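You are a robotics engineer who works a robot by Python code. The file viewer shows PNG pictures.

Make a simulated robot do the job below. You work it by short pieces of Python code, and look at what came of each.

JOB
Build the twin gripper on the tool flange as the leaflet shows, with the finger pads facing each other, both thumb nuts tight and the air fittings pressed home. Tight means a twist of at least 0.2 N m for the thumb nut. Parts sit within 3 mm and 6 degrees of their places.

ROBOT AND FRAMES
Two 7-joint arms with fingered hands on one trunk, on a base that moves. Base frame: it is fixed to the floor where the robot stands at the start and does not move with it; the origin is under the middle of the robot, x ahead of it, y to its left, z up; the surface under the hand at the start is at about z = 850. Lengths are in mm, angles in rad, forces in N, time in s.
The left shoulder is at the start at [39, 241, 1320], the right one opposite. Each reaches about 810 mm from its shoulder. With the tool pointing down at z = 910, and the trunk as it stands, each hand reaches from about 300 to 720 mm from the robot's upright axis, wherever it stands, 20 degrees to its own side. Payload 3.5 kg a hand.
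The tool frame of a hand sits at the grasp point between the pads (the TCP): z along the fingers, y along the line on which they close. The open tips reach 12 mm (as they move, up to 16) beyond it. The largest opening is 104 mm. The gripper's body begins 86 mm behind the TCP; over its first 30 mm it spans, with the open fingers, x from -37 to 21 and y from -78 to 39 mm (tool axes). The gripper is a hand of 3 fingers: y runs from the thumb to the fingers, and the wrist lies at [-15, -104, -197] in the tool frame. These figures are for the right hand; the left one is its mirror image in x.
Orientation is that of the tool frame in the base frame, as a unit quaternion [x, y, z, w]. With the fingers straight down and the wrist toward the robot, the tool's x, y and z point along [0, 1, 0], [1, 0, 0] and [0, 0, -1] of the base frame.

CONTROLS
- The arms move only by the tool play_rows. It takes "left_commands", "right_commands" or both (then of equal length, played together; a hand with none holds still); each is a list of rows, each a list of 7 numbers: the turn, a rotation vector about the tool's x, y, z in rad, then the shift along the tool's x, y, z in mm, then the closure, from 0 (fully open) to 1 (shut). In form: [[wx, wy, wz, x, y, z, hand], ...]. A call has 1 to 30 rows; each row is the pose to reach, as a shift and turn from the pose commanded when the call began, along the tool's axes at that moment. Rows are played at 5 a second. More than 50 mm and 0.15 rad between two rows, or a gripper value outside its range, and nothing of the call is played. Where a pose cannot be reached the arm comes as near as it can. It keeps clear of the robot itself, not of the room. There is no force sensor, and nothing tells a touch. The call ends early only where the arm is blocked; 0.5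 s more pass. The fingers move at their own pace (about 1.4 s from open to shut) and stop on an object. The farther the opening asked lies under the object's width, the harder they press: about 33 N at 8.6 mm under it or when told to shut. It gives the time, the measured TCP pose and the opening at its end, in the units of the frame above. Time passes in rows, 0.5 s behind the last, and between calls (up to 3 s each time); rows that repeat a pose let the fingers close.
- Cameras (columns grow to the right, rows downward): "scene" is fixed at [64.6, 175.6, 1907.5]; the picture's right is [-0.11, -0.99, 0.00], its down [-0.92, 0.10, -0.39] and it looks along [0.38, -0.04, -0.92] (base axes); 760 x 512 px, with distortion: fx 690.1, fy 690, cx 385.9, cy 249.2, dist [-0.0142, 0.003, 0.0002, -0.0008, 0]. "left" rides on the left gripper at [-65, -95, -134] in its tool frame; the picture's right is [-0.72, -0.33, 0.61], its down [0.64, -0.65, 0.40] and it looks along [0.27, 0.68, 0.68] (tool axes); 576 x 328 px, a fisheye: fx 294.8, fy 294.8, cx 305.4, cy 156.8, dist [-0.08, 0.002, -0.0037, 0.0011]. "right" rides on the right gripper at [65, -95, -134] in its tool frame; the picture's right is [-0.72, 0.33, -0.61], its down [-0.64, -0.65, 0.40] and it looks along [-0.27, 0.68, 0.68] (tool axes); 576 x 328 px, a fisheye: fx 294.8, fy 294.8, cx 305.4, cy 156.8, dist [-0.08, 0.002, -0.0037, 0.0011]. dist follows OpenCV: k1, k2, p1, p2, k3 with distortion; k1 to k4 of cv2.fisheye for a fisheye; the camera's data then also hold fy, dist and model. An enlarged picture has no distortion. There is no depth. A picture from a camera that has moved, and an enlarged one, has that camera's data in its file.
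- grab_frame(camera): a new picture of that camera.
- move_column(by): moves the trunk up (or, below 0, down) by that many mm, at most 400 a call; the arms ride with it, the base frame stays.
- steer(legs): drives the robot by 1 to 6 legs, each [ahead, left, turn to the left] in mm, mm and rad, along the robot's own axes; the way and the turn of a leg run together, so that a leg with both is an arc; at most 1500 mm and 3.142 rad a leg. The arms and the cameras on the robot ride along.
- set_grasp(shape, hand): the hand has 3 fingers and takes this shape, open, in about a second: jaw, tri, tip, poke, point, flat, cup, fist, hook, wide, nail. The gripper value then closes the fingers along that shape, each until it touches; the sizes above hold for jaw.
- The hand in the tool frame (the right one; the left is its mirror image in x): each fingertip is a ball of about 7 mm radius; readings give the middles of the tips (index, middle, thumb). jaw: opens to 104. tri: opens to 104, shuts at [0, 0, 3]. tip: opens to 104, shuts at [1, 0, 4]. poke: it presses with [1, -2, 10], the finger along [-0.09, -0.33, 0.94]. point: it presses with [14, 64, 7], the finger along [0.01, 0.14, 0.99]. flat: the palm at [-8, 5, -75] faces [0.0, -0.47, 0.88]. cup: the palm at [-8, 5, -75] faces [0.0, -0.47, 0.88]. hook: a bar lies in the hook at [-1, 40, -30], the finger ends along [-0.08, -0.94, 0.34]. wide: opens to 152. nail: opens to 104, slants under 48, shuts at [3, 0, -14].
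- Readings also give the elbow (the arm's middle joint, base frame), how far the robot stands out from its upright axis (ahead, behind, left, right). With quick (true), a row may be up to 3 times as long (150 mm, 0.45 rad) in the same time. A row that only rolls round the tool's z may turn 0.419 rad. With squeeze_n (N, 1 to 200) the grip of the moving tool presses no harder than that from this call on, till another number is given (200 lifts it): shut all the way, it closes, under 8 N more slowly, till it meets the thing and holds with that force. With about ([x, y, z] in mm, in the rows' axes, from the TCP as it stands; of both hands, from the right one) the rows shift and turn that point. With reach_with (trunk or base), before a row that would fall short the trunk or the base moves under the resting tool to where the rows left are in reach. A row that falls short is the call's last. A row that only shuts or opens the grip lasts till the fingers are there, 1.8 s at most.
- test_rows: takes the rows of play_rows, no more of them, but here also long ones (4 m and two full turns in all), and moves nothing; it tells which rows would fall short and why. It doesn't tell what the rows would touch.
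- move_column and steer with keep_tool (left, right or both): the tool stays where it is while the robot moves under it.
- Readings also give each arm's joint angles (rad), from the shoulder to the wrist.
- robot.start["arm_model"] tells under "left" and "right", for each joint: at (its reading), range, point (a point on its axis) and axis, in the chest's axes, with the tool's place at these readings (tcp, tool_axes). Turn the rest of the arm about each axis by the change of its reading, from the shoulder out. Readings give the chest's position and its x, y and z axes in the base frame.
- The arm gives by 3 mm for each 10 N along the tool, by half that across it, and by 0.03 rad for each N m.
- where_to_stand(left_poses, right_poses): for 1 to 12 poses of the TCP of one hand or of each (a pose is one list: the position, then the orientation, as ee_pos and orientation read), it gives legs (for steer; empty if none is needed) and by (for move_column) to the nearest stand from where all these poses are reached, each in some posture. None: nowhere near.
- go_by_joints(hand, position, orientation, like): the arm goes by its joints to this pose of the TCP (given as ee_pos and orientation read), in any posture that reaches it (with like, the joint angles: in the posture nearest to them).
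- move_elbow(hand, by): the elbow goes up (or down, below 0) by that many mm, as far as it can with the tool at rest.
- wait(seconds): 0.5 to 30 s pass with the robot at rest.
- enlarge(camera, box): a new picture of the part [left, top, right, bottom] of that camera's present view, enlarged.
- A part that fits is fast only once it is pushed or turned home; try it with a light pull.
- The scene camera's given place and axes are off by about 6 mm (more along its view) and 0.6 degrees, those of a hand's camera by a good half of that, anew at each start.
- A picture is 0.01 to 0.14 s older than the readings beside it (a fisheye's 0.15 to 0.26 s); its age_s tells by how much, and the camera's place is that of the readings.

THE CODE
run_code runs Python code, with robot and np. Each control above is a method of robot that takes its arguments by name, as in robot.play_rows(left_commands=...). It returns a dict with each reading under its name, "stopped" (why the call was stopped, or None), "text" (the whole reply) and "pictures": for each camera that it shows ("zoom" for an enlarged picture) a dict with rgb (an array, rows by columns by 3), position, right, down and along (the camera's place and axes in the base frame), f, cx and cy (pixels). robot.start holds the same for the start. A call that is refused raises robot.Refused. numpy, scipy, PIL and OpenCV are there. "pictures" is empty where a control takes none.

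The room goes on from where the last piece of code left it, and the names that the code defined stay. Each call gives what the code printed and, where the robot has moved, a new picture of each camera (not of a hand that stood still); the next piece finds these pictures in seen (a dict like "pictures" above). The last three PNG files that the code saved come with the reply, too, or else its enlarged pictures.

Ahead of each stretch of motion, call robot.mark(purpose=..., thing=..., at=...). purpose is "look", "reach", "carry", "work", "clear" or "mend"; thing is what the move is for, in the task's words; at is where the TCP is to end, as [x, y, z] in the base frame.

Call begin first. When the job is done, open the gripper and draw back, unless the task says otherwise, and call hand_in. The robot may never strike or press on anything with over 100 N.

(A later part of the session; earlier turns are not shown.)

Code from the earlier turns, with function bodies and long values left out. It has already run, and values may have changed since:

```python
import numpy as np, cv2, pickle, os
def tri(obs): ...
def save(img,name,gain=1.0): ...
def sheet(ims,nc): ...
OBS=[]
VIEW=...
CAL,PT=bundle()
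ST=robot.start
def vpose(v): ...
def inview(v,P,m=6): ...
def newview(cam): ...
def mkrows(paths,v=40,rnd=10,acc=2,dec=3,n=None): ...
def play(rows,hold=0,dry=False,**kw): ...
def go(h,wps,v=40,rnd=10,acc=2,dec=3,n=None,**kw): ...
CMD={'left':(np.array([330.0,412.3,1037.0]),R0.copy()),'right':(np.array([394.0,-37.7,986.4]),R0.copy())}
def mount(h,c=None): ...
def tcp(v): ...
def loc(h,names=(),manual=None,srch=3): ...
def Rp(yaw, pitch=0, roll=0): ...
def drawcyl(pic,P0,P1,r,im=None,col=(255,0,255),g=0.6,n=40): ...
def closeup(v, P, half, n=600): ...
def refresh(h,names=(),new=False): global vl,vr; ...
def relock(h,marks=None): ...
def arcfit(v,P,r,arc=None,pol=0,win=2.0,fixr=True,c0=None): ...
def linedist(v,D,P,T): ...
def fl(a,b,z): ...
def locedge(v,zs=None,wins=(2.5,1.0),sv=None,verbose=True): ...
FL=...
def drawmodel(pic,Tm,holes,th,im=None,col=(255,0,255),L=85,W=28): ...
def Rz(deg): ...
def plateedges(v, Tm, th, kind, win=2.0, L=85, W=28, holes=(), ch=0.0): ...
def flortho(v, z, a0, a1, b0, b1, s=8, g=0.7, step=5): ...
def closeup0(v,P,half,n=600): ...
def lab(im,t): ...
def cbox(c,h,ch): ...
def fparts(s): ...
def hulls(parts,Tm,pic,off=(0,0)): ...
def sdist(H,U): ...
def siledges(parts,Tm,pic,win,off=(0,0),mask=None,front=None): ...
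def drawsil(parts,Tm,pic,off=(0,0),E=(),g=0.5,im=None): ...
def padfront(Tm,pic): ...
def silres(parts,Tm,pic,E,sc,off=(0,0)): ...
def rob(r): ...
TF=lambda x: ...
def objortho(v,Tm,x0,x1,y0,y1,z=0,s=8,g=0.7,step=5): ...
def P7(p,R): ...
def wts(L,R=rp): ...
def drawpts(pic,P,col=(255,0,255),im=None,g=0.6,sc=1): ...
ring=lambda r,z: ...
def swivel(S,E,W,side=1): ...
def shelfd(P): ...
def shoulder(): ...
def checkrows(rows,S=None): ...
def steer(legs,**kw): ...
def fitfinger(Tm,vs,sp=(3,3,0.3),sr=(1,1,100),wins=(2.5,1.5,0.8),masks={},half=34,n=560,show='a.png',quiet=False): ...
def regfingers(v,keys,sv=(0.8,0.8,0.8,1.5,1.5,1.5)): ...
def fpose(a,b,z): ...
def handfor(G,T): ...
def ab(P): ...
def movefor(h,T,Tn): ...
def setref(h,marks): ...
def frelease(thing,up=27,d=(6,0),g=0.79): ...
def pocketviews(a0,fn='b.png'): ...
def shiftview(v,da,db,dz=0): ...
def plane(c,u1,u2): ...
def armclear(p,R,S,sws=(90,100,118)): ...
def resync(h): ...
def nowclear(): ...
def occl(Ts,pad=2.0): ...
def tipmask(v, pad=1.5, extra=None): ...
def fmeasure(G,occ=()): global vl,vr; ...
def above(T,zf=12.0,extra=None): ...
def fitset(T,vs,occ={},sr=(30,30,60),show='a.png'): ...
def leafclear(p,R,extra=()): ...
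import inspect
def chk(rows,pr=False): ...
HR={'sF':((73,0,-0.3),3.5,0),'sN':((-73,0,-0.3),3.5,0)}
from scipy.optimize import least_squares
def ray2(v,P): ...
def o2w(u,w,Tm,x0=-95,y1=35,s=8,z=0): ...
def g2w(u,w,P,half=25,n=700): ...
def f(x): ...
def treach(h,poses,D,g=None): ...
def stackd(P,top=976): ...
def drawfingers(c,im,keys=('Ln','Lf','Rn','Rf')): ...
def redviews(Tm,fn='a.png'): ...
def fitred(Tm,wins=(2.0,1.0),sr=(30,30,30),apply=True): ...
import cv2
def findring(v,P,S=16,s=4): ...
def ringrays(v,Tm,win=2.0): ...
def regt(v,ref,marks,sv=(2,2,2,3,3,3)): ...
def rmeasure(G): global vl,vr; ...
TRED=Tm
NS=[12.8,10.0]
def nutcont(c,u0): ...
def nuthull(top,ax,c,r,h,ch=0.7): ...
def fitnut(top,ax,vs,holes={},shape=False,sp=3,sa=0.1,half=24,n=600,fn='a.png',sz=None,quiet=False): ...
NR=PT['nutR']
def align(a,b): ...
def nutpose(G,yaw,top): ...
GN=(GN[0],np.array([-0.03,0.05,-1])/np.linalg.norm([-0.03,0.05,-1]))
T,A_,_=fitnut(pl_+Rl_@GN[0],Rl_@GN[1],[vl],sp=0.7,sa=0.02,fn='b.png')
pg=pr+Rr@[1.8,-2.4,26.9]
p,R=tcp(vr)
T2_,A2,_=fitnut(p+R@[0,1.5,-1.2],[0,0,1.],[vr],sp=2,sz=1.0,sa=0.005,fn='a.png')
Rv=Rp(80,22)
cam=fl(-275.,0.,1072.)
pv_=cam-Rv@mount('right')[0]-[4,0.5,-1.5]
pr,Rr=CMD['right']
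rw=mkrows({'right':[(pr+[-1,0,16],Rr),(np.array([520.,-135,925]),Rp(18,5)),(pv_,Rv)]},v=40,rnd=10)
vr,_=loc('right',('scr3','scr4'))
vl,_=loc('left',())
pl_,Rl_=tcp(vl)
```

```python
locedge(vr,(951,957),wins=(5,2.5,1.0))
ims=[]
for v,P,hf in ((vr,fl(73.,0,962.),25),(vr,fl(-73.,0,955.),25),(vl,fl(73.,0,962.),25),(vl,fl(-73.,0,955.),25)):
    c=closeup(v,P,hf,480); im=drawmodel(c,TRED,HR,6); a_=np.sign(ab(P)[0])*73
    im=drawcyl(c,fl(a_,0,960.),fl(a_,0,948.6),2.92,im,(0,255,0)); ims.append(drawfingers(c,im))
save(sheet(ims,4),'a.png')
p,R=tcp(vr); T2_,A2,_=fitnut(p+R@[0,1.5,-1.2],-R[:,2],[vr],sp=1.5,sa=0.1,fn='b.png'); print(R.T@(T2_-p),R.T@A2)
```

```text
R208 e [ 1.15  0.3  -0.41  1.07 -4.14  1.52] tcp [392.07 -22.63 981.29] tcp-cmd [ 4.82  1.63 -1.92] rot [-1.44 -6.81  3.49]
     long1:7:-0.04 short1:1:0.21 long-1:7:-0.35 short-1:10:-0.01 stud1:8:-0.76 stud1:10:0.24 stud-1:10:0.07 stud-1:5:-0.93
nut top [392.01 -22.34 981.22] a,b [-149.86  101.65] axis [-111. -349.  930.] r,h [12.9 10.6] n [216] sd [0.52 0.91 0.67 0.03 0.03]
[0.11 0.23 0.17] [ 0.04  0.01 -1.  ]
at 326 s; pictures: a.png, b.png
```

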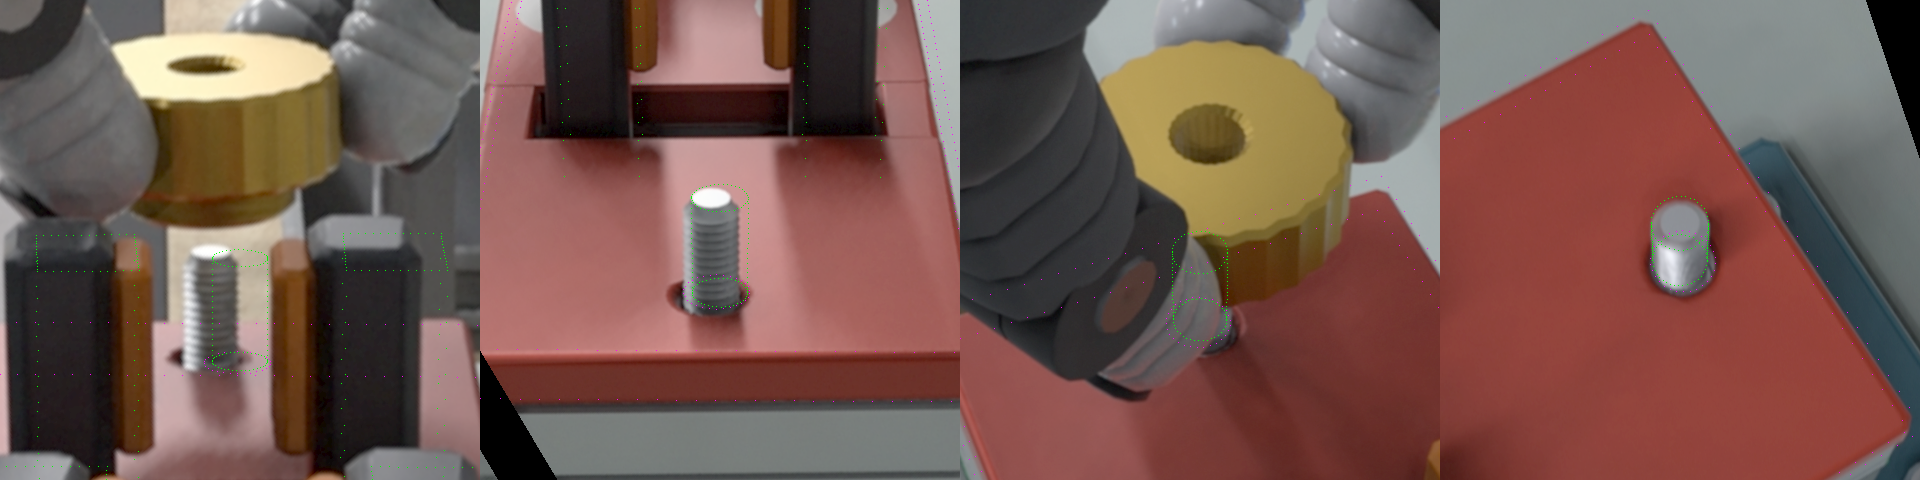

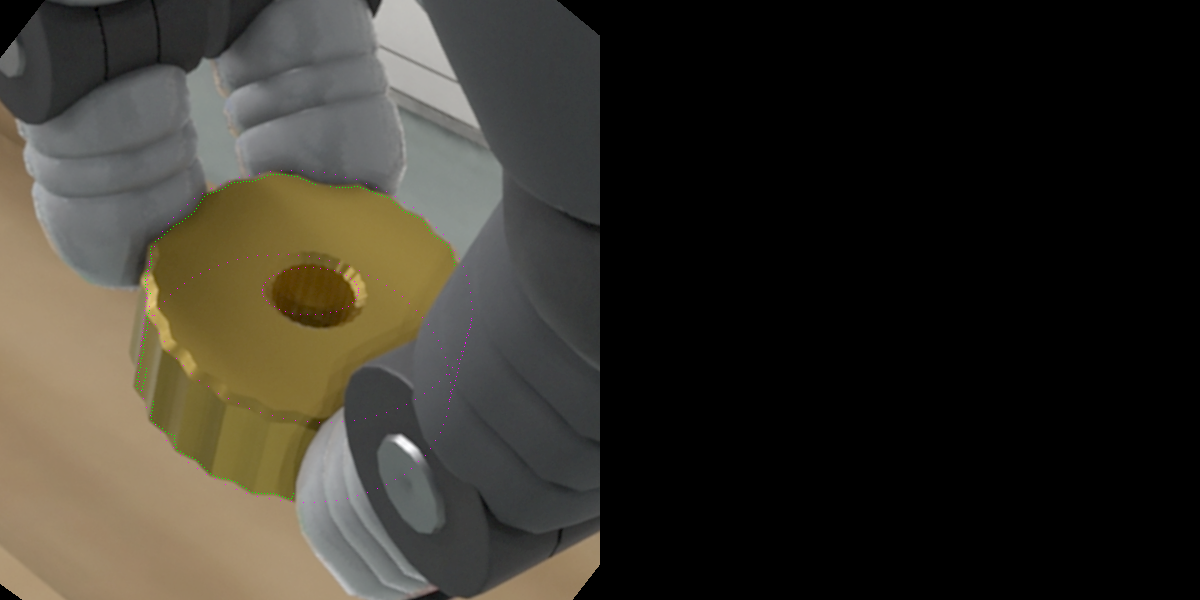

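```python
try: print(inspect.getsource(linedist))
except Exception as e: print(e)
def pxray(v,c,u):
    d=c['along']+(u[0]-c['cx'])/c['f']*c['right']+(u[1]-c['cy'])/c['f']*c['down']; pos,R=vpose(v); return R.T@d/np.linalg.norm(d)
TRED=(fl(-0.1,-0.2,948.8),Rz(-86.92))
def locred(v,pts=(),wins=(2.5,1.0),sv=(2,2,2,3,3,3),rings=True,quiet=False):
    c,Rm=TRED; O0=[(PT[n],d,0.3) for n,vv,d,s in OBS if vv==v]+[(np.array(P,float),d,0.12) for P,d in pts]
    def solve(E,O):
        def f(e):
            VIEW[v]['e']=e; pos,R=vpose(v)
            r=[linedist(v,D,c+P@Rm.T,T@Rm.T)/0.3*np.sqrt(4/max(len(D),4)) for _,D,P,T,*_2 in E]+[np.cross(R.T@(P-pos),d)/s for P,d,s in O]
            return np.r_[np.concatenate(r),e/sv]
        q=least_squares(f,VIEW[v].get('e',np.zeros(6)).copy(),loss='soft_l1'); f(q.x); return q
    if pts: solve([],O0)
    for win in wins:
        E=plateedges(v,TRED,6,'red',win,holes=(),ch=0.75); O=list(O0); pos,R=vpose(v); qs=[]
        if rings:
            for y in (16,-16):
                P=c+Rm@[0,y,0.15]
                if not inview(v,P): continue
                F=arcfit(v,P,9.5,None,0,win,True,None); qs.append(round(F['q'],2))
                if F['q']>0.6: O.append((P,R.T@ray2(v,F['c'])[1],0.15))
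        q=solve(E,O)
    p,R=tcp(v); pos,Rc=vpose(v)
    if not quiet: print(v,'e',q.x.round(2),'tcp-cmd',(p-CMD[VIEW[v]['cam']][0]).round(2),'rings',qs,' '.join(f"{nm}:{len(D)}:{np.median(o):.2f}" for _,D,P,T,nm,o in E),'pts',[round(float(np.linalg.norm(np.cross(Rc.T@(P-pos),d))),2) for P,d,s in O])
cL=closeup(vr,fl(73.,0,962.),25,480); cR=closeup(vr,fl(-73.,0,955.),25,480)
pts=[(fl(73.,0,960.),pxray(vr,cL,(210,252))),(TRED[0]+TRED[1]@[-73,0,0],pxray(vr,cL,(209,357))),(fl(-73.,0,960.),pxray(vr,cR,(231,198))),(TRED[0]+TRED[1]@[73,0,0],pxray(vr,cR,(228.5,294)))]
locred(vr,pts,wins=(1.5,1.0),rings=False); locred(vl,wins=(3,1.5,1.0))
def studviews(fn='a.png',vs=None):
    ims=[]
    for v,P,hf in ((vr,fl(73.,0,962.),25),(vr,fl(-73.,0,955.),25),(vl,fl(73.,0,962.),25),(vl,fl(-73.,0,955.),25)):
        c=closeup(v,P,hf,480); im=drawmodel(c,TRED,HR,6); a_=np.sign(ab(P)[0])*73
        im=drawcyl(c,fl(a_,0,960.),fl(a_,0,948.6),2.92,im,(0,255,0)); ims.append(drawfingers(c,im))
    save(sheet(ims,4),fn)
studviews()
save(objortho(vl,TRED,-95,95,-40,40,0,8),'b.png')
```

```text
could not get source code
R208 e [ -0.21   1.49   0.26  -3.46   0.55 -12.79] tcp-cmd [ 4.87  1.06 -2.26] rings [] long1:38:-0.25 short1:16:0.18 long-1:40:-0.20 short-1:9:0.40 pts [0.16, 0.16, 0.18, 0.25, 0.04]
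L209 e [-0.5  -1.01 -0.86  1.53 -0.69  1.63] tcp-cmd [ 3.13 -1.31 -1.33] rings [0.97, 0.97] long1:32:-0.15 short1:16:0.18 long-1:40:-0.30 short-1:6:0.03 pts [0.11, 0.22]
at 326 s; pictures: a.png, b.png
```

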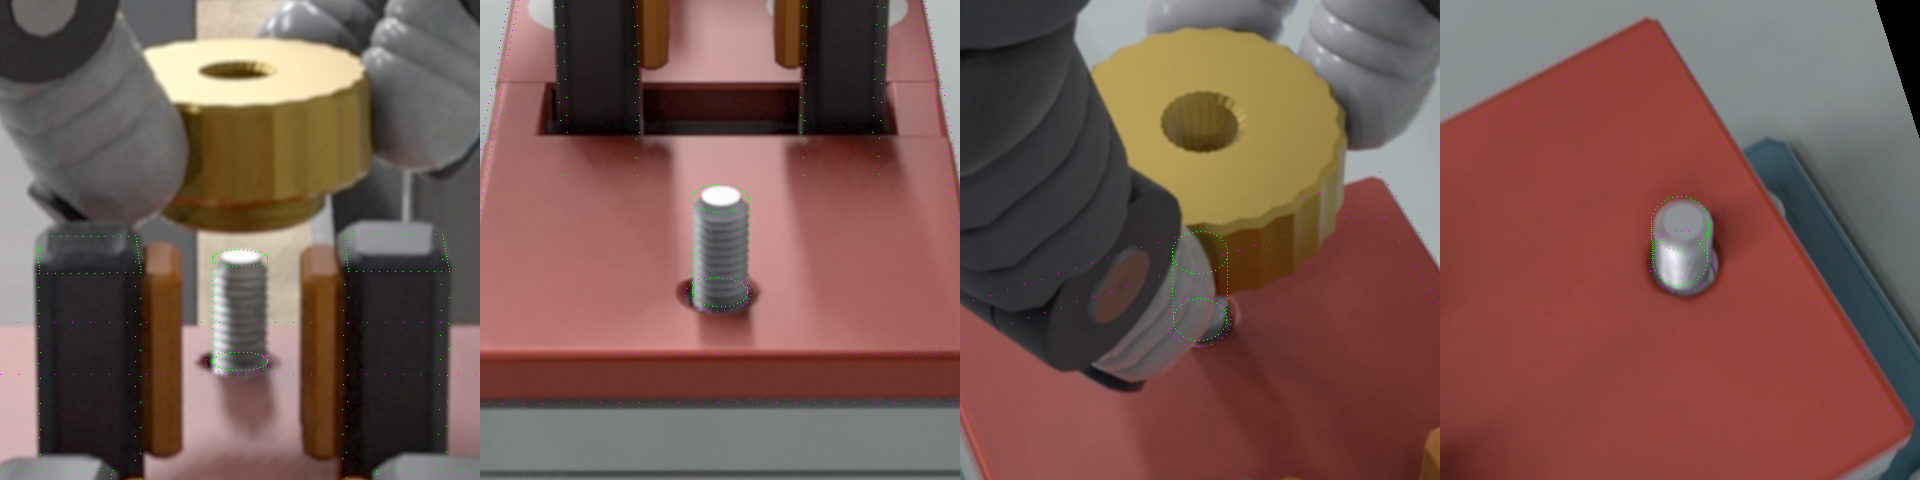

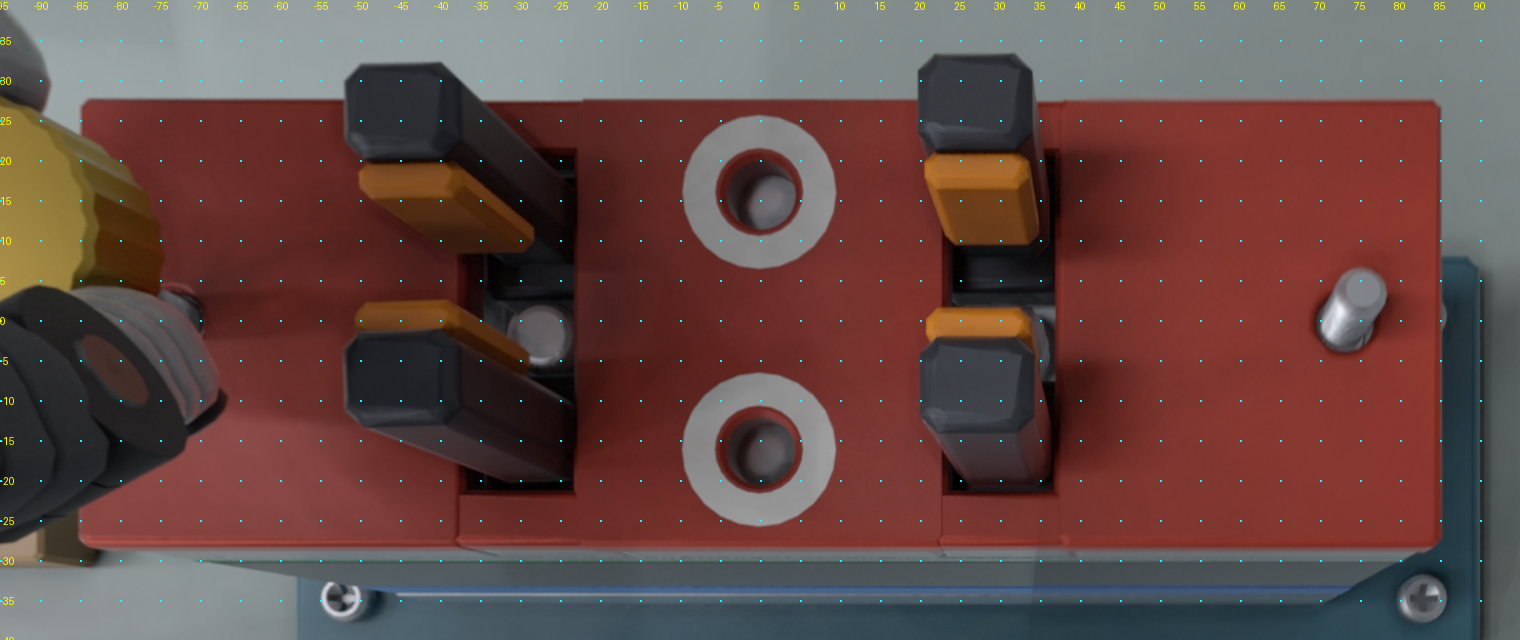

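```python
cA=closeup(vr,fl(73.,0,962.),25,480); cB=closeup(vl,fl(73.,0,962.),25,480)
X,res=tri([((237.5,69.5),cA),((240.5,121.5),cB)]); pl_,Rl_=tcp(vl); print(ab(X),res,Rl_.T@(X-pl_))
def nutviews(T,A_,vs=None,half=22,n=800,fn='a.png',stud=73.):
    ims=[]
    for v in (vs or (vr,vl)):
        c=closeup(v,T-8*A_,half,n); im=drawcyl(c,T-0.7*A_,T-9.9*A_,13.1,n=200); im=drawcyl(c,T,T,3.9,im,(255,0,0),n=60); im=drawcyl(c,T-10.6*A_,T-14*A_,9,im,(0,255,255),n=100)
        ims.append(drawcyl(c,fl(stud,0,960.),fl(stud,0,948.8),2.92,im,(0,255,0)))
    save(sheet(ims,2),fn)
nutviews(X,np.array([0,0,1.]))
```

```text
[ 72.22  -0.27 980.55] [0.01 0.01] [0.96 2.32 0.05]
at 326 s; pictures: a.png
```

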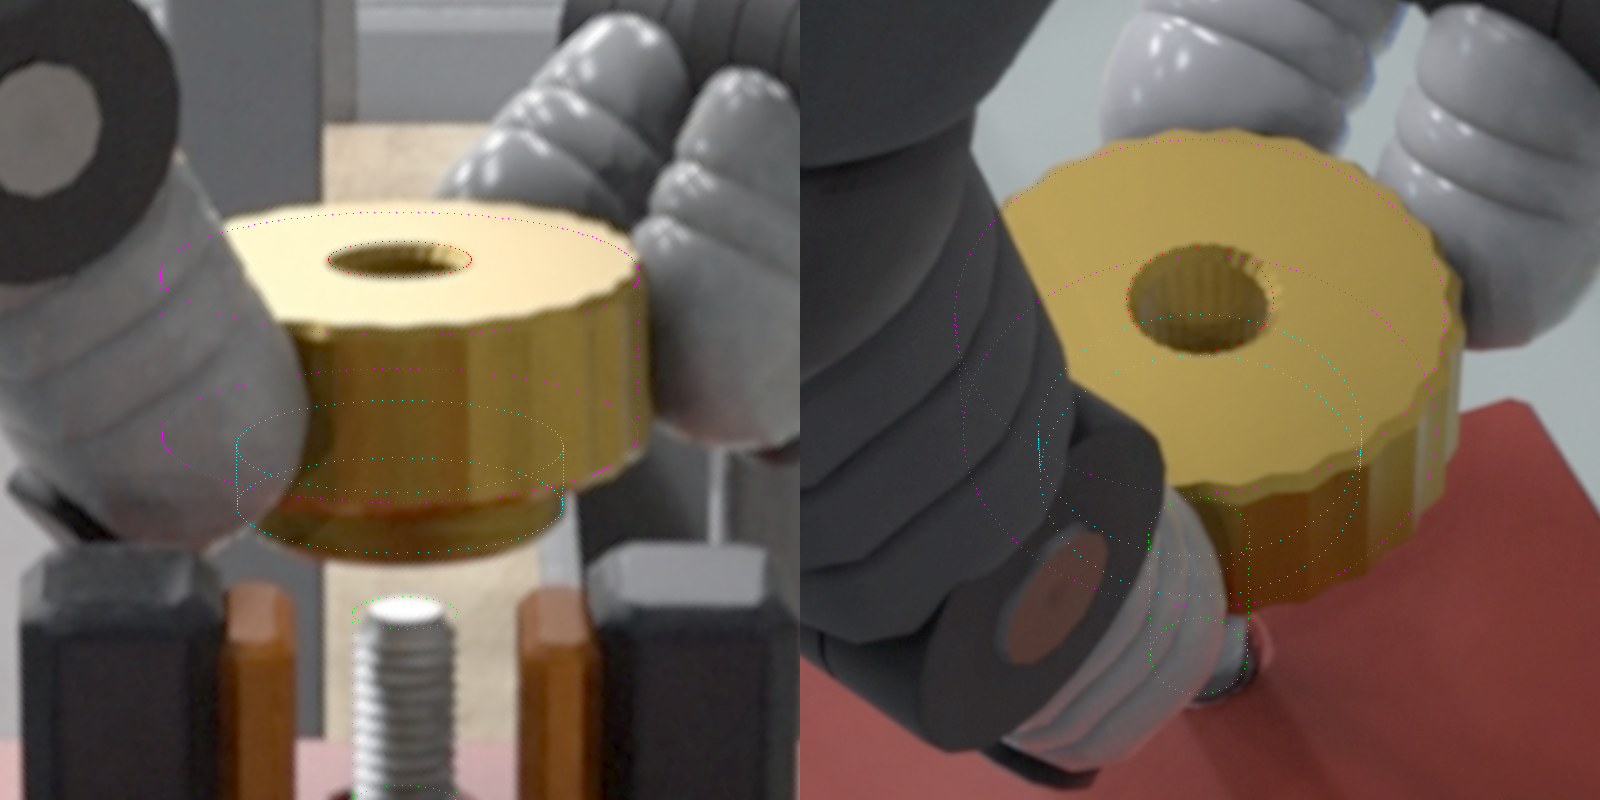

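```python
NS[:]=[13.4,10.6]
GN=(Rl_.T@(X+0.35*FL['w']-pl_),Rl_.T@np.array([0,0,1.]))
setref('right',[fl(-73.,0,960.),PT['scr3'],PT['scr4'],fl(30.,-14.,975.),fl(30.,14.,975.),fl(-30.,-14.,975.),fl(-30.,14.,975.)])
robot.mark(purpose='carry',thing='first thumb nut',at=[278.4,194.7,970.0])
p0,Rc=CMD['left']; d=0.7*FL['u']
play({'left':[(p0+d+[0,0,-dz],Rc,0.86) for dz in (2.5,5.2,7.0,8.5)]},hold=1)
def nmeasure(stud=73.,h='left',G=None,fn='a.png'):
    global vl,vr
    if h=='left': vl=newview('left'); locred(vl,wins=(3,1.5,1.0)); vr=relock('right'); p,R=tcp(vl)
    else: vr=newview('right'); locred(vr,wins=(3,1.5,1.0)); vl=relock('left'); p,R=tcp(vr)
    T=p+R@G[0]; A_=R@G[1]; print('predicted nut top',ab(T),'tcp z %.2f'%p[2]); nutviews(T,A_,fn=fn,stud=stud); return T,A_
T,A_=nmeasure(G=GN)
```

```text
t=327.7 left pos [279.2 192.2 972.2] err [ 5.29 -1.48 -1.12] rot err mrad [ 4.14 -3.87  0.96] yaw 40.0 gap 22.1 
   tips [[-8.3, 16.9, 3.3], [8.3, 17.8, 3.5], [-0.8, -16.5, 1.6]] elbow [193.4, 399.3, 1250.6] q [1.892, 0.534, -1.937, 2.3, 1.059, -1.796, 2.473] chest [-97.0, 29.0, 1208.4]
L210 e [-0.79 -1.03  2.22 -0.45 -0.09  1.29] tcp-cmd [ 3.14 -0.67  0.15] rings [0.57, 0.5] long1:33:0.00 short1:14:0.00 long-1:40:-0.10 pts []
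R211 match [0.92, 0.97, 0.98, 0.58, 0.58, 0.95, 0.91] shift [-0.43  0.23  0.12  1.27 -0.89 10.21] rms 0.67
predicted nut top [ 73.56   0.13 973.52] tcp z 973.47
at 328 s; pictures: scene, left, a.png
```

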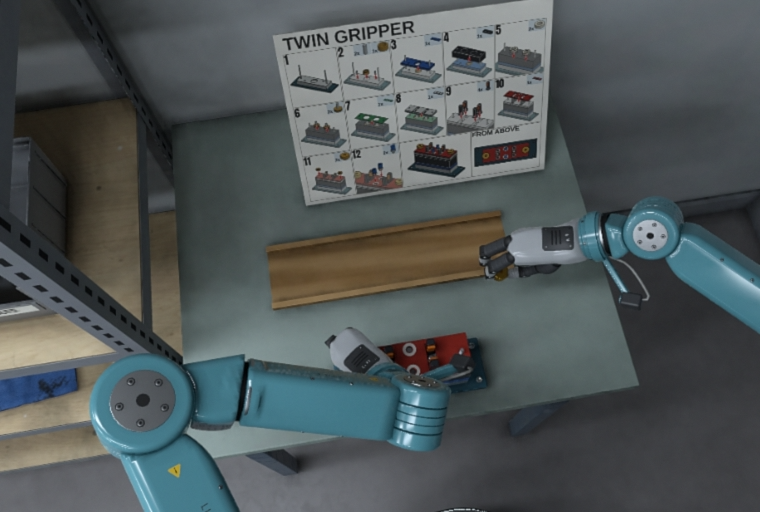

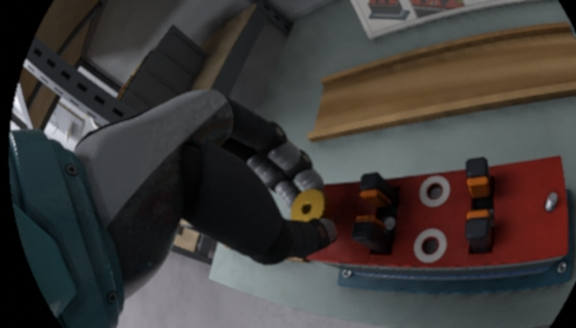

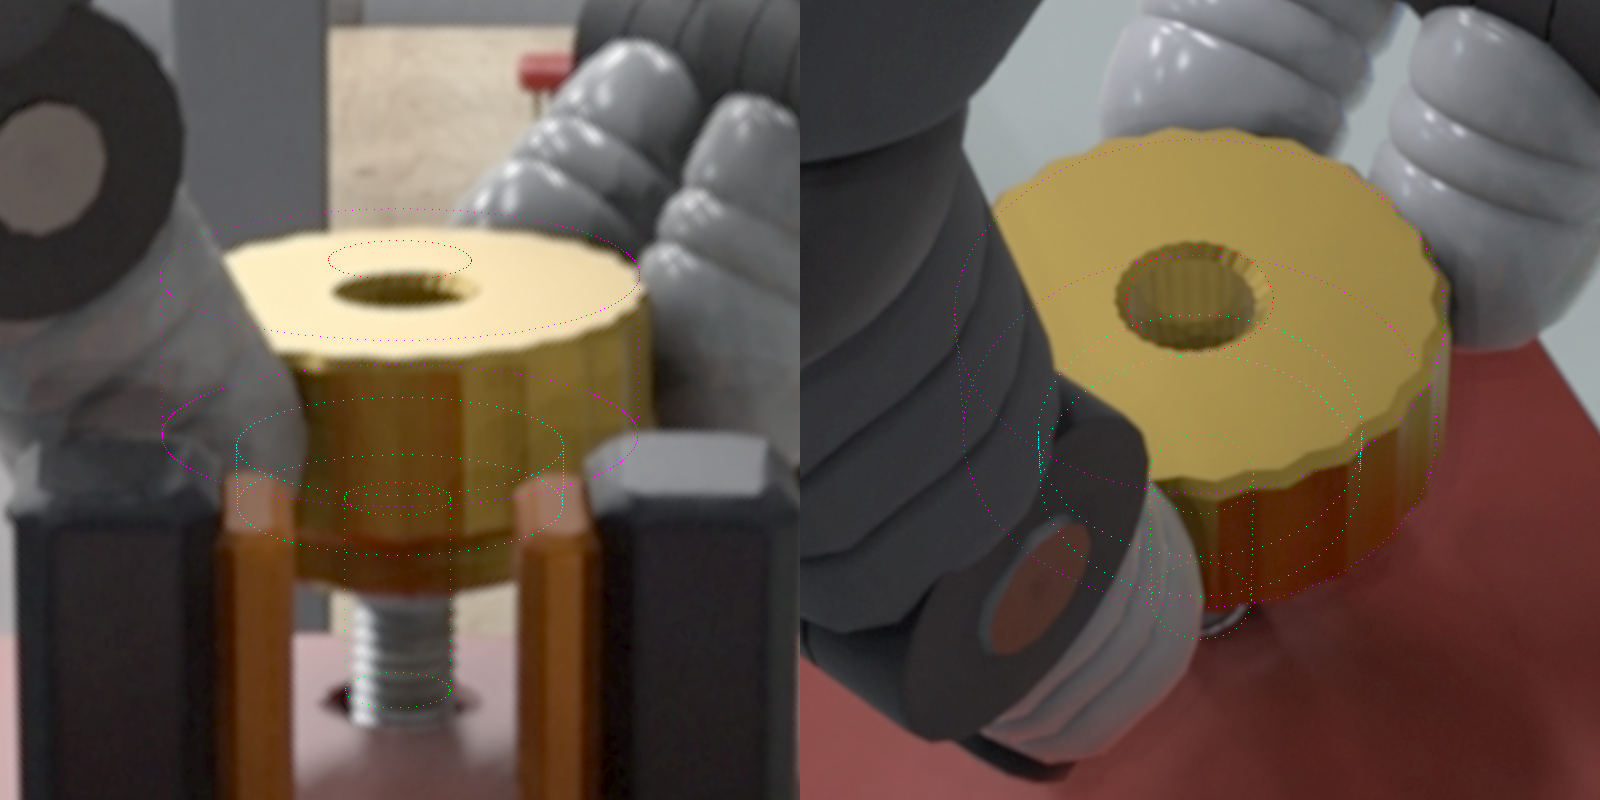

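```python
REFR='R208'; MK_R=[fl(-73.,0,960.),PT['scr3'],PT['scr4'],fl(-30.,-14.,975.),fl(-30.,14.,975.),fl(-85.,28.,948.5),fl(-85.,-28.,948.5),fl(30.,-12.,953.),fl(30.,12.,953.)]
def relockR():
    v=refresh('right')
    regt(v,REFR,MK_R,sv=(1,1,1,5,5,5)); regt(v,REFR,MK_R,sv=(1,1,1,5,5,5)); return v
def nutz(v,z0,stud=73.,show=None):
    c=closeup(v,fl(stud,0,z0),10,400); im=cv2.GaussianBlur(c['rgb'].astype(np.float32).sum(2),(0,0),1.5)
    el=-c['along'][2]; t=np.zeros((int(240*el)+20,240),np.float32); U,V_=np.meshgrid(np.arange(240)-120,np.arange(t.shape[0])-t.shape[0]/2); rr=np.hypot(U,V_/el)/20
    t=np.where(rr<3.5,-1,np.where(rr<5.6,1,0)).astype(np.float32); t[t>0]*=(t<0).sum()/(t>0).sum()
    m=cv2.matchTemplate(im,t,cv2.TM_CCORR); i,j=np.unravel_index(m.argmax(),m.shape); u=(j+120,i+t.shape[0]/2)
    pos,R=vpose(v); d=R@pxray(v,c,u); S_=fl(stud,0,0.); k=((S_-pos)[:2]@d[:2])/(d[:2]@d[:2]); X=pos+k*d
    return ab(X)
vr=relockR(); print('before',nutz(vr,972.4),'ref',nutz('R208',980.5) if False else '')
p0,Rc=CMD['left']
play({'left':[(p0+[0,0,-dz],Rc,0.86) for dz in (1.5,3.0)]},hold=1)
vr=relockR(); X=nutz(vr,970); print(X)
vl=newview('left'); locred(vl,wins=(4,2,1.0)); nutviews(fl(73.,X[1],X[2]),np.array([0,0,1.]))
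```

```text
R212 marks [0.93, 0.97, 0.97, 0.95, 0.91, 0.65, 0.98, 0.91, 0.93] shift [ 0.56 -0.41 -0.44  2.16  0.66  1.75] rms 0.35
R212 marks [0.93, 0.97, 0.98, 0.96, 0.92, 0.65, 0.99, 0.91, 0.93] shift [ 0.08 -0.05 -0.12  0.41  0.2   0.22] rms 0.32
before [ 73.    -0.3  972.11] ref 
t=328.4 left pos [279.1 193.5 969.5] err [ 5.19 -0.18 -0.82] rot err mrad [ 4.14 -3.87  0.96] yaw 40.0 gap 22.1 
   tips [[-8.3, 16.9, 3.3], [8.3, 17.8, 3.5], [-0.8, -16.5, 1.6]] elbow [194.8, 399.9, 1248.5] q [1.887, 0.534, -1.943, 2.3, 1.052, -1.796, 2.475] chest [-97.0, 29.0, 1208.4]
R213 marks [0.93, 0.97, 0.97, 0.94, 0.9, 0.6, 0.99, 0.9, 0.91] shift [ 0.01 -0.03 -0.01 -0.19  0.11 -0.03] rms 0.32
R213 marks [0.93, 0.97, 0.98, 0.94, 0.9, 0.6, 0.98, 0.9, 0.91] shift [-0.03 -0.01 -0.01  0.04 -0.09 -0.08] rms 0.32
[ 73.    -0.25 970.7 ]
L214 e [-0.11 -0.79  1.21  0.82 -0.86  1.58] tcp-cmd [ 3.65 -1.12  0.26] rings [1.0, 0.97] long1:32:-0.15 short1:14:0.15 long-1:40:-0.30 pts [0.06, 0.16]
at 328 s; pictures: scene, a.png
```

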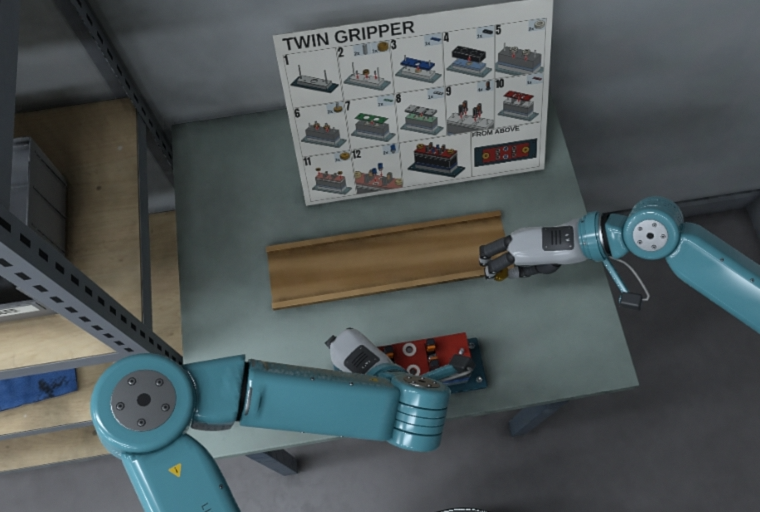

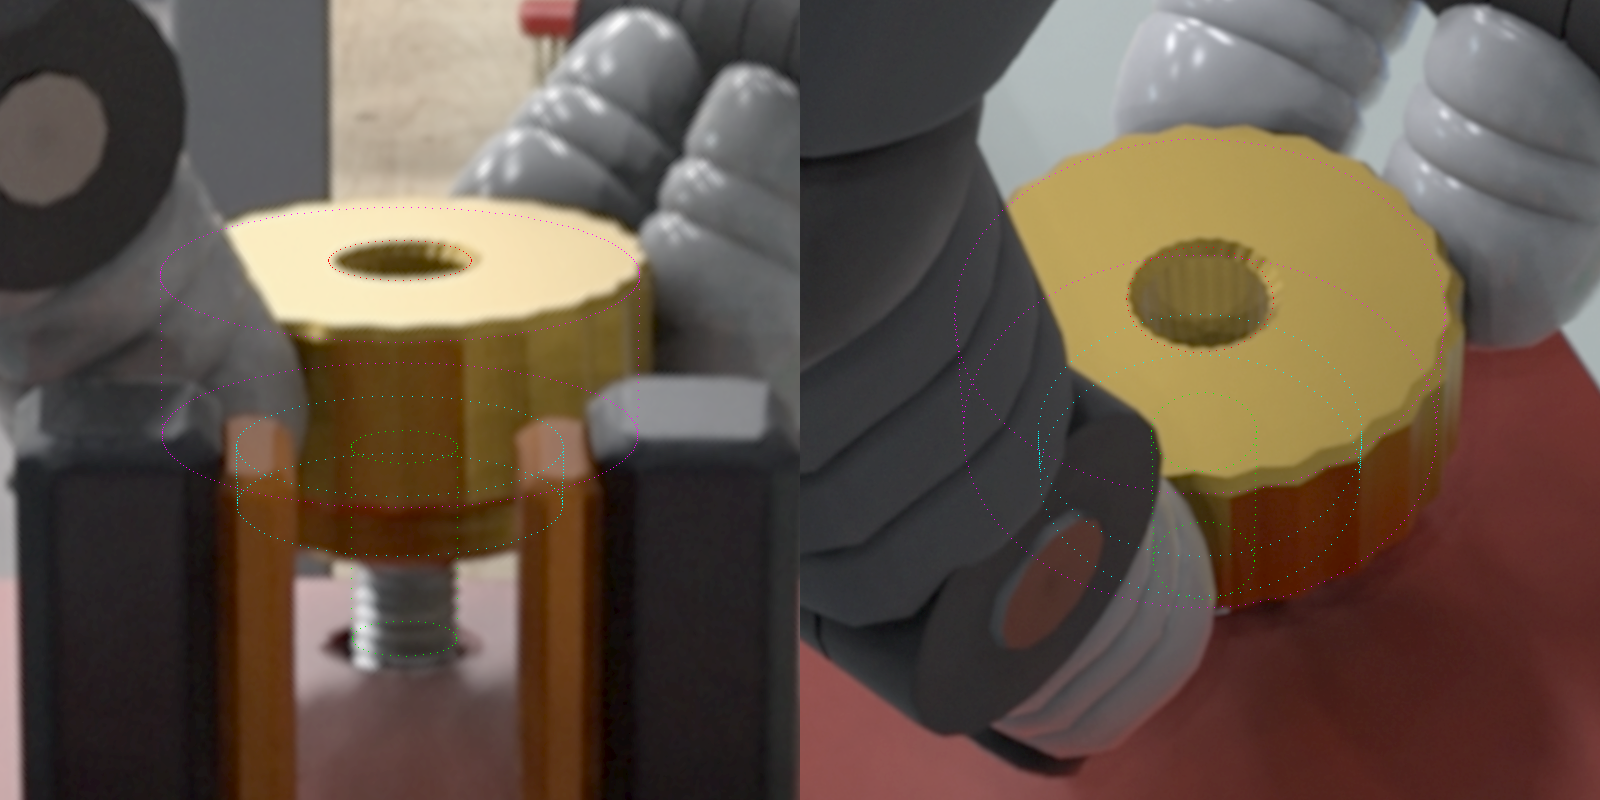

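```python
def turnrows(h,ctr,ddeg,dz,g,n=None):
    p0,Rc=CMD[h]; n=n or int(np.ceil(abs(np.radians(ddeg))/0.148)); out=[]
    for k in range(1,n+1):
        dR=Rz(ddeg*k/n); out.append((ctr+dR@(p0-ctr)+[0,0,dz*k/n],dR@Rc,g))
    return out
p0,Rc=CMD['left']; ctrL=p0+Rc@GN[0]; print(ctrL,ctrL-fl(73.,0,ctrL[2]))
robot.mark(purpose='work',thing='first thumb nut',at=[278.4,194.7,969.0])
play({'left':turnrows('left',ctrL,-65,-0.3,0.86)},hold=1)
vr=relockR(); X=nutz(vr,970); print(X)
vl=newview('left'); locred(vl,wins=(4,2,1.0)); nutviews(fl(73.,X[1],X[2]),np.array([0,0,1.]),half=50)
```

```text
[275.41 195.93 970.36] [-3.04  1.23  0.  ]
t=330.7 left pos [277.7 194.9 969.9] err [ 4.96 -1.45 -0.12] rot err mrad [-3.57 -5.11  1.67] yaw -25.0 gap 21.6 
   tips [[-8.3, 16.9, 3.3], [8.3, 17.8, 3.5], [-0.8, -16.5, 1.6]] elbow [93.8, 513.4, 1251.9] q [2.061, 1.016, -2.173, 2.412, 0.777, -0.881, 1.295] chest [-97.1, 29.3, 1207.7]
R215 marks [0.93, 0.97, 0.9, 0.9, 0.88, 0.59, 0.98, 0.87, 0.88] shift [ 0.17 -0.07  0.07 -0.25 -0.96  0.01] rms 0.33
R215 marks [0.93, 0.97, 0.9, 0.9, 0.88, 0.59, 0.98, 0.87, 0.88] shift [-0.03 -0.01  0.01 -0.03 -0.08 -0.08] rms 0.32
[ 73.     0.4  969.35]
L216 e [-1.06 -1.1  -1.   -0.38 -0.03 -1.  ] tcp-cmd [ 4.23 -0.79 -1.02] rings [0.91, 0.96] long1:23:-0.05 short1:14:0.00 long-1:40:0.00 short-1:8:0.13 pts [0.06, 0.03]
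at 331 s; pictures: scene, left, a.png
```

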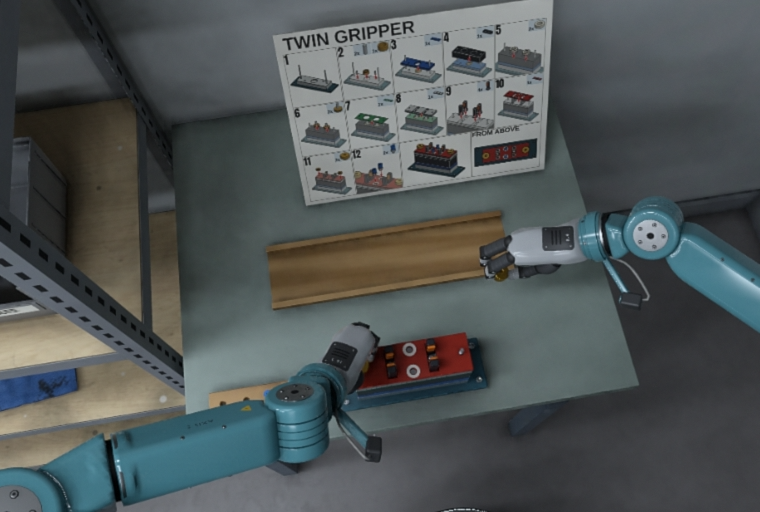

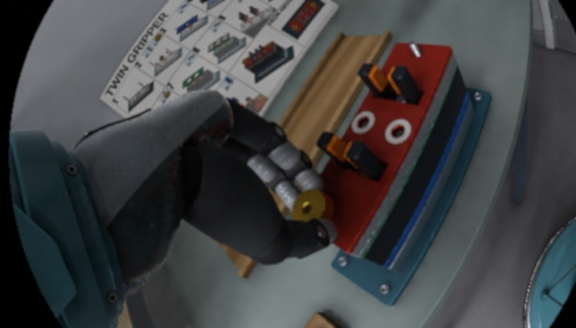

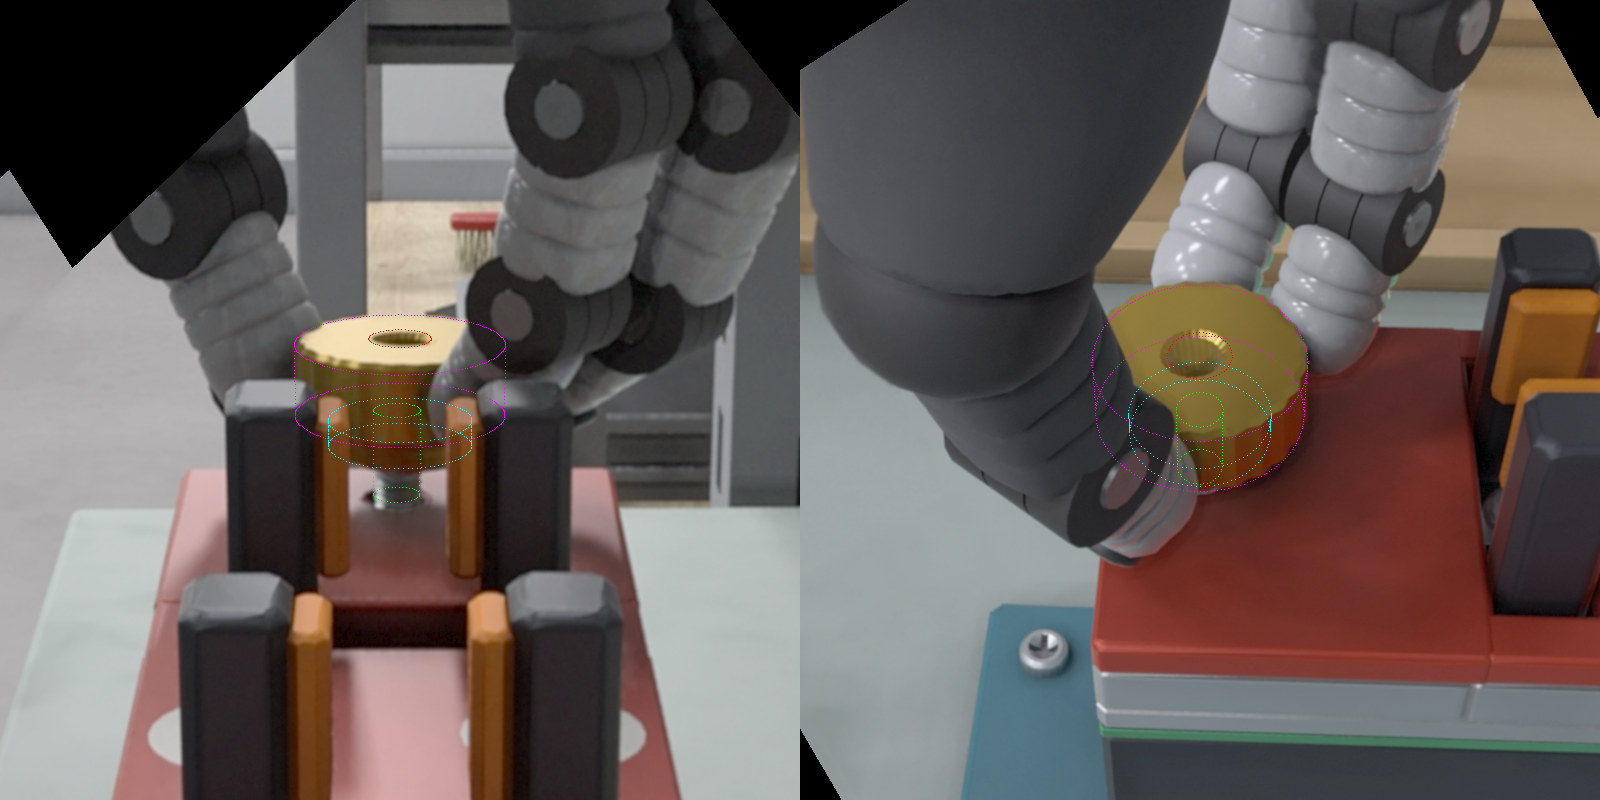

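```python
p0,Rc=CMD['left']; ctrL=p0+Rc@GN[0]
play({'left':turnrows('left',ctrL,-6,-3.5,0.86,n=3)},hold=1)
vr=relockR(); X=nutz(vr,967); print(X)
vl=newview('left'); locred(vl,wins=(4,2,1.0)); nutviews(fl(73.,X[1],X[2]),np.array([0,0,1.]),half=40)
```

```text
t=331.9 left pos [276.7 195.1 967.3] err [ 3.9  -1.52  0.78] rot err mrad [ 2.13 -7.41 -0.17] yaw -31.0 gap 22.6 
   tips [[-8.1, 18.4, 4.5], [8.3, 17.8, 3.5], [-0.8, -16.5, 1.6]] elbow [91.0, 517.7, 1250.3] q [2.072, 1.044, -2.176, 2.389, 0.846, -0.798, 1.124] chest [-94.2, 29.0, 1202.8]
R217 marks [0.93, 0.97, 0.89, 0.86, 0.83, 0.61, 0.98, 0.82, 0.81] shift [-0.19  0.09 -0.25 -0.76  1.12  0.49] rms 0.37
R217 marks [0.94, 0.97, 0.9, 0.86, 0.83, 0.61, 0.98, 0.82, 0.81] shift [ 0.01  0.02 -0.01  0.    0.04  0.04] rms 0.38
[ 73.    -0.3  966.92]
L218 e [-0.34 -1.18 -0.08 -2.61 -0.12  7.05] tcp-cmd [ 3.79 -0.6  -0.18] rings [0.96, 0.99] long1:21:0.00 short1:14:0.00 long-1:40:0.00 short-1:5:0.20 pts [0.08, 0.02]
at 332 s; pictures: scene, left, a.png
```

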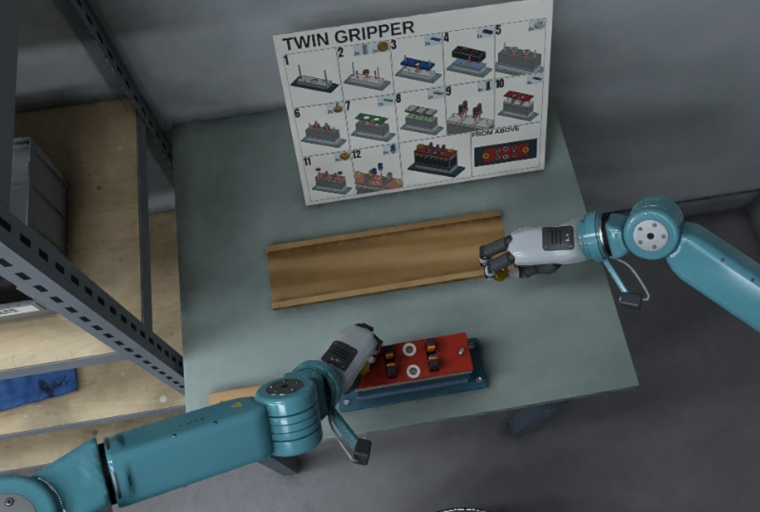

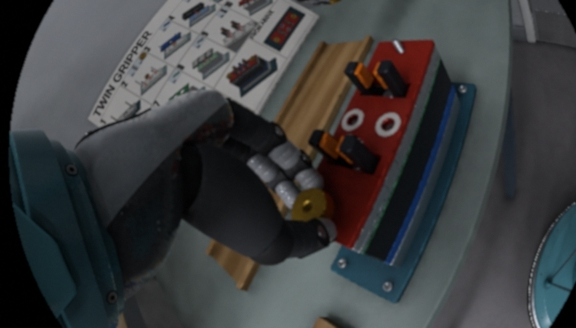

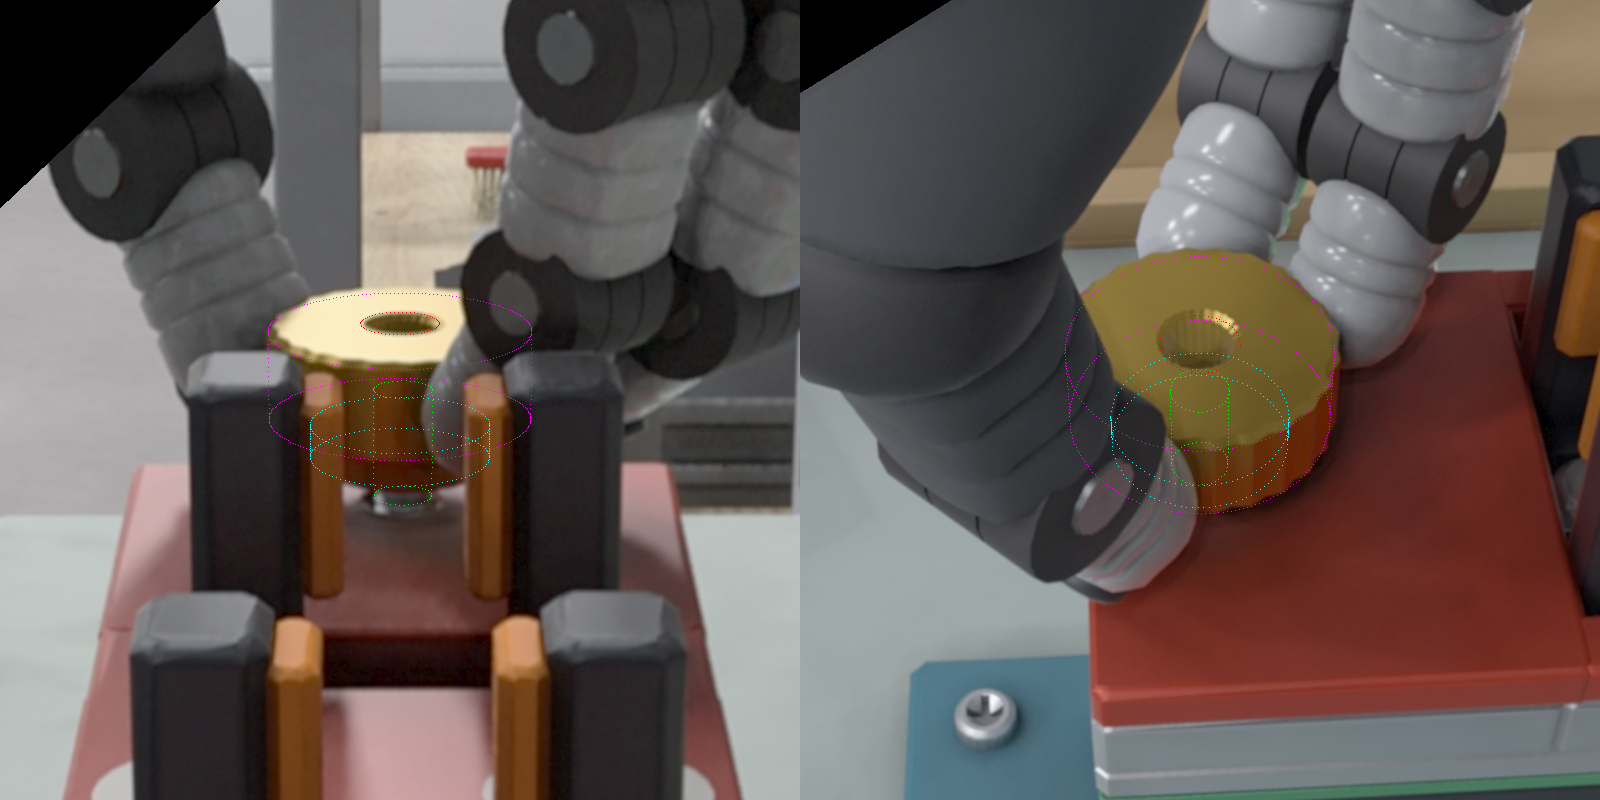

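```python
p0,Rc=CMD['left']
play({'left':[(p0+[0,0,-dz],Rc,0.86) for dz in (1.5,3.0)]},hold=1)
vr=relockR(); X=nutz(vr,965); print(X)
vl=newview('left'); locred(vl,wins=(4,2,1.0)); nutviews(fl(73.,X[1],X[2]),np.array([0,0,1.]),half=30)
```

```text
t=332.6 left pos [277.  195.1 965.9] err [ 4.2  -1.52  2.38] rot err mrad [ 0.39 -8.45 -1.91] yaw -31.0 gap 23.3 
   tips [[-8.0, 17.9, 3.0], [8.5, 18.5, 3.0], [-0.8, -16.5, 1.6]] elbow [93.0, 519.7, 1247.1] q [2.063, 1.042, -2.175, 2.386, 0.836, -0.794, 1.129] chest [-94.7, 29.1, 1203.0]
R219 marks [0.94, 0.96, 0.89, 0.85, 0.86, 0.56, 0.98, 0.81, 0.83] shift [-0.01 -0.38  0.42  1.37  0.11  0.88] rms 0.31
R219 marks [0.93, 0.97, 0.89, 0.86, 0.87, 0.56, 0.98, 0.82, 0.83] shift [-0.08 -0.02  0.02 -0.   -0.21 -0.17] rms 0.29
[ 73.    -0.3  967.04]
L220 e [-1.56 -0.25 -0.43  0.76 -0.24  0.99] tcp-cmd [ 3.81 -1.03  1.82] rings [0.94, 0.94] long1:22:-0.05 short1:14:0.05 long-1:40:0.00 short-1:6:0.20 pts [0.05, 0.01]
at 333 s; pictures: scene, a.png
```

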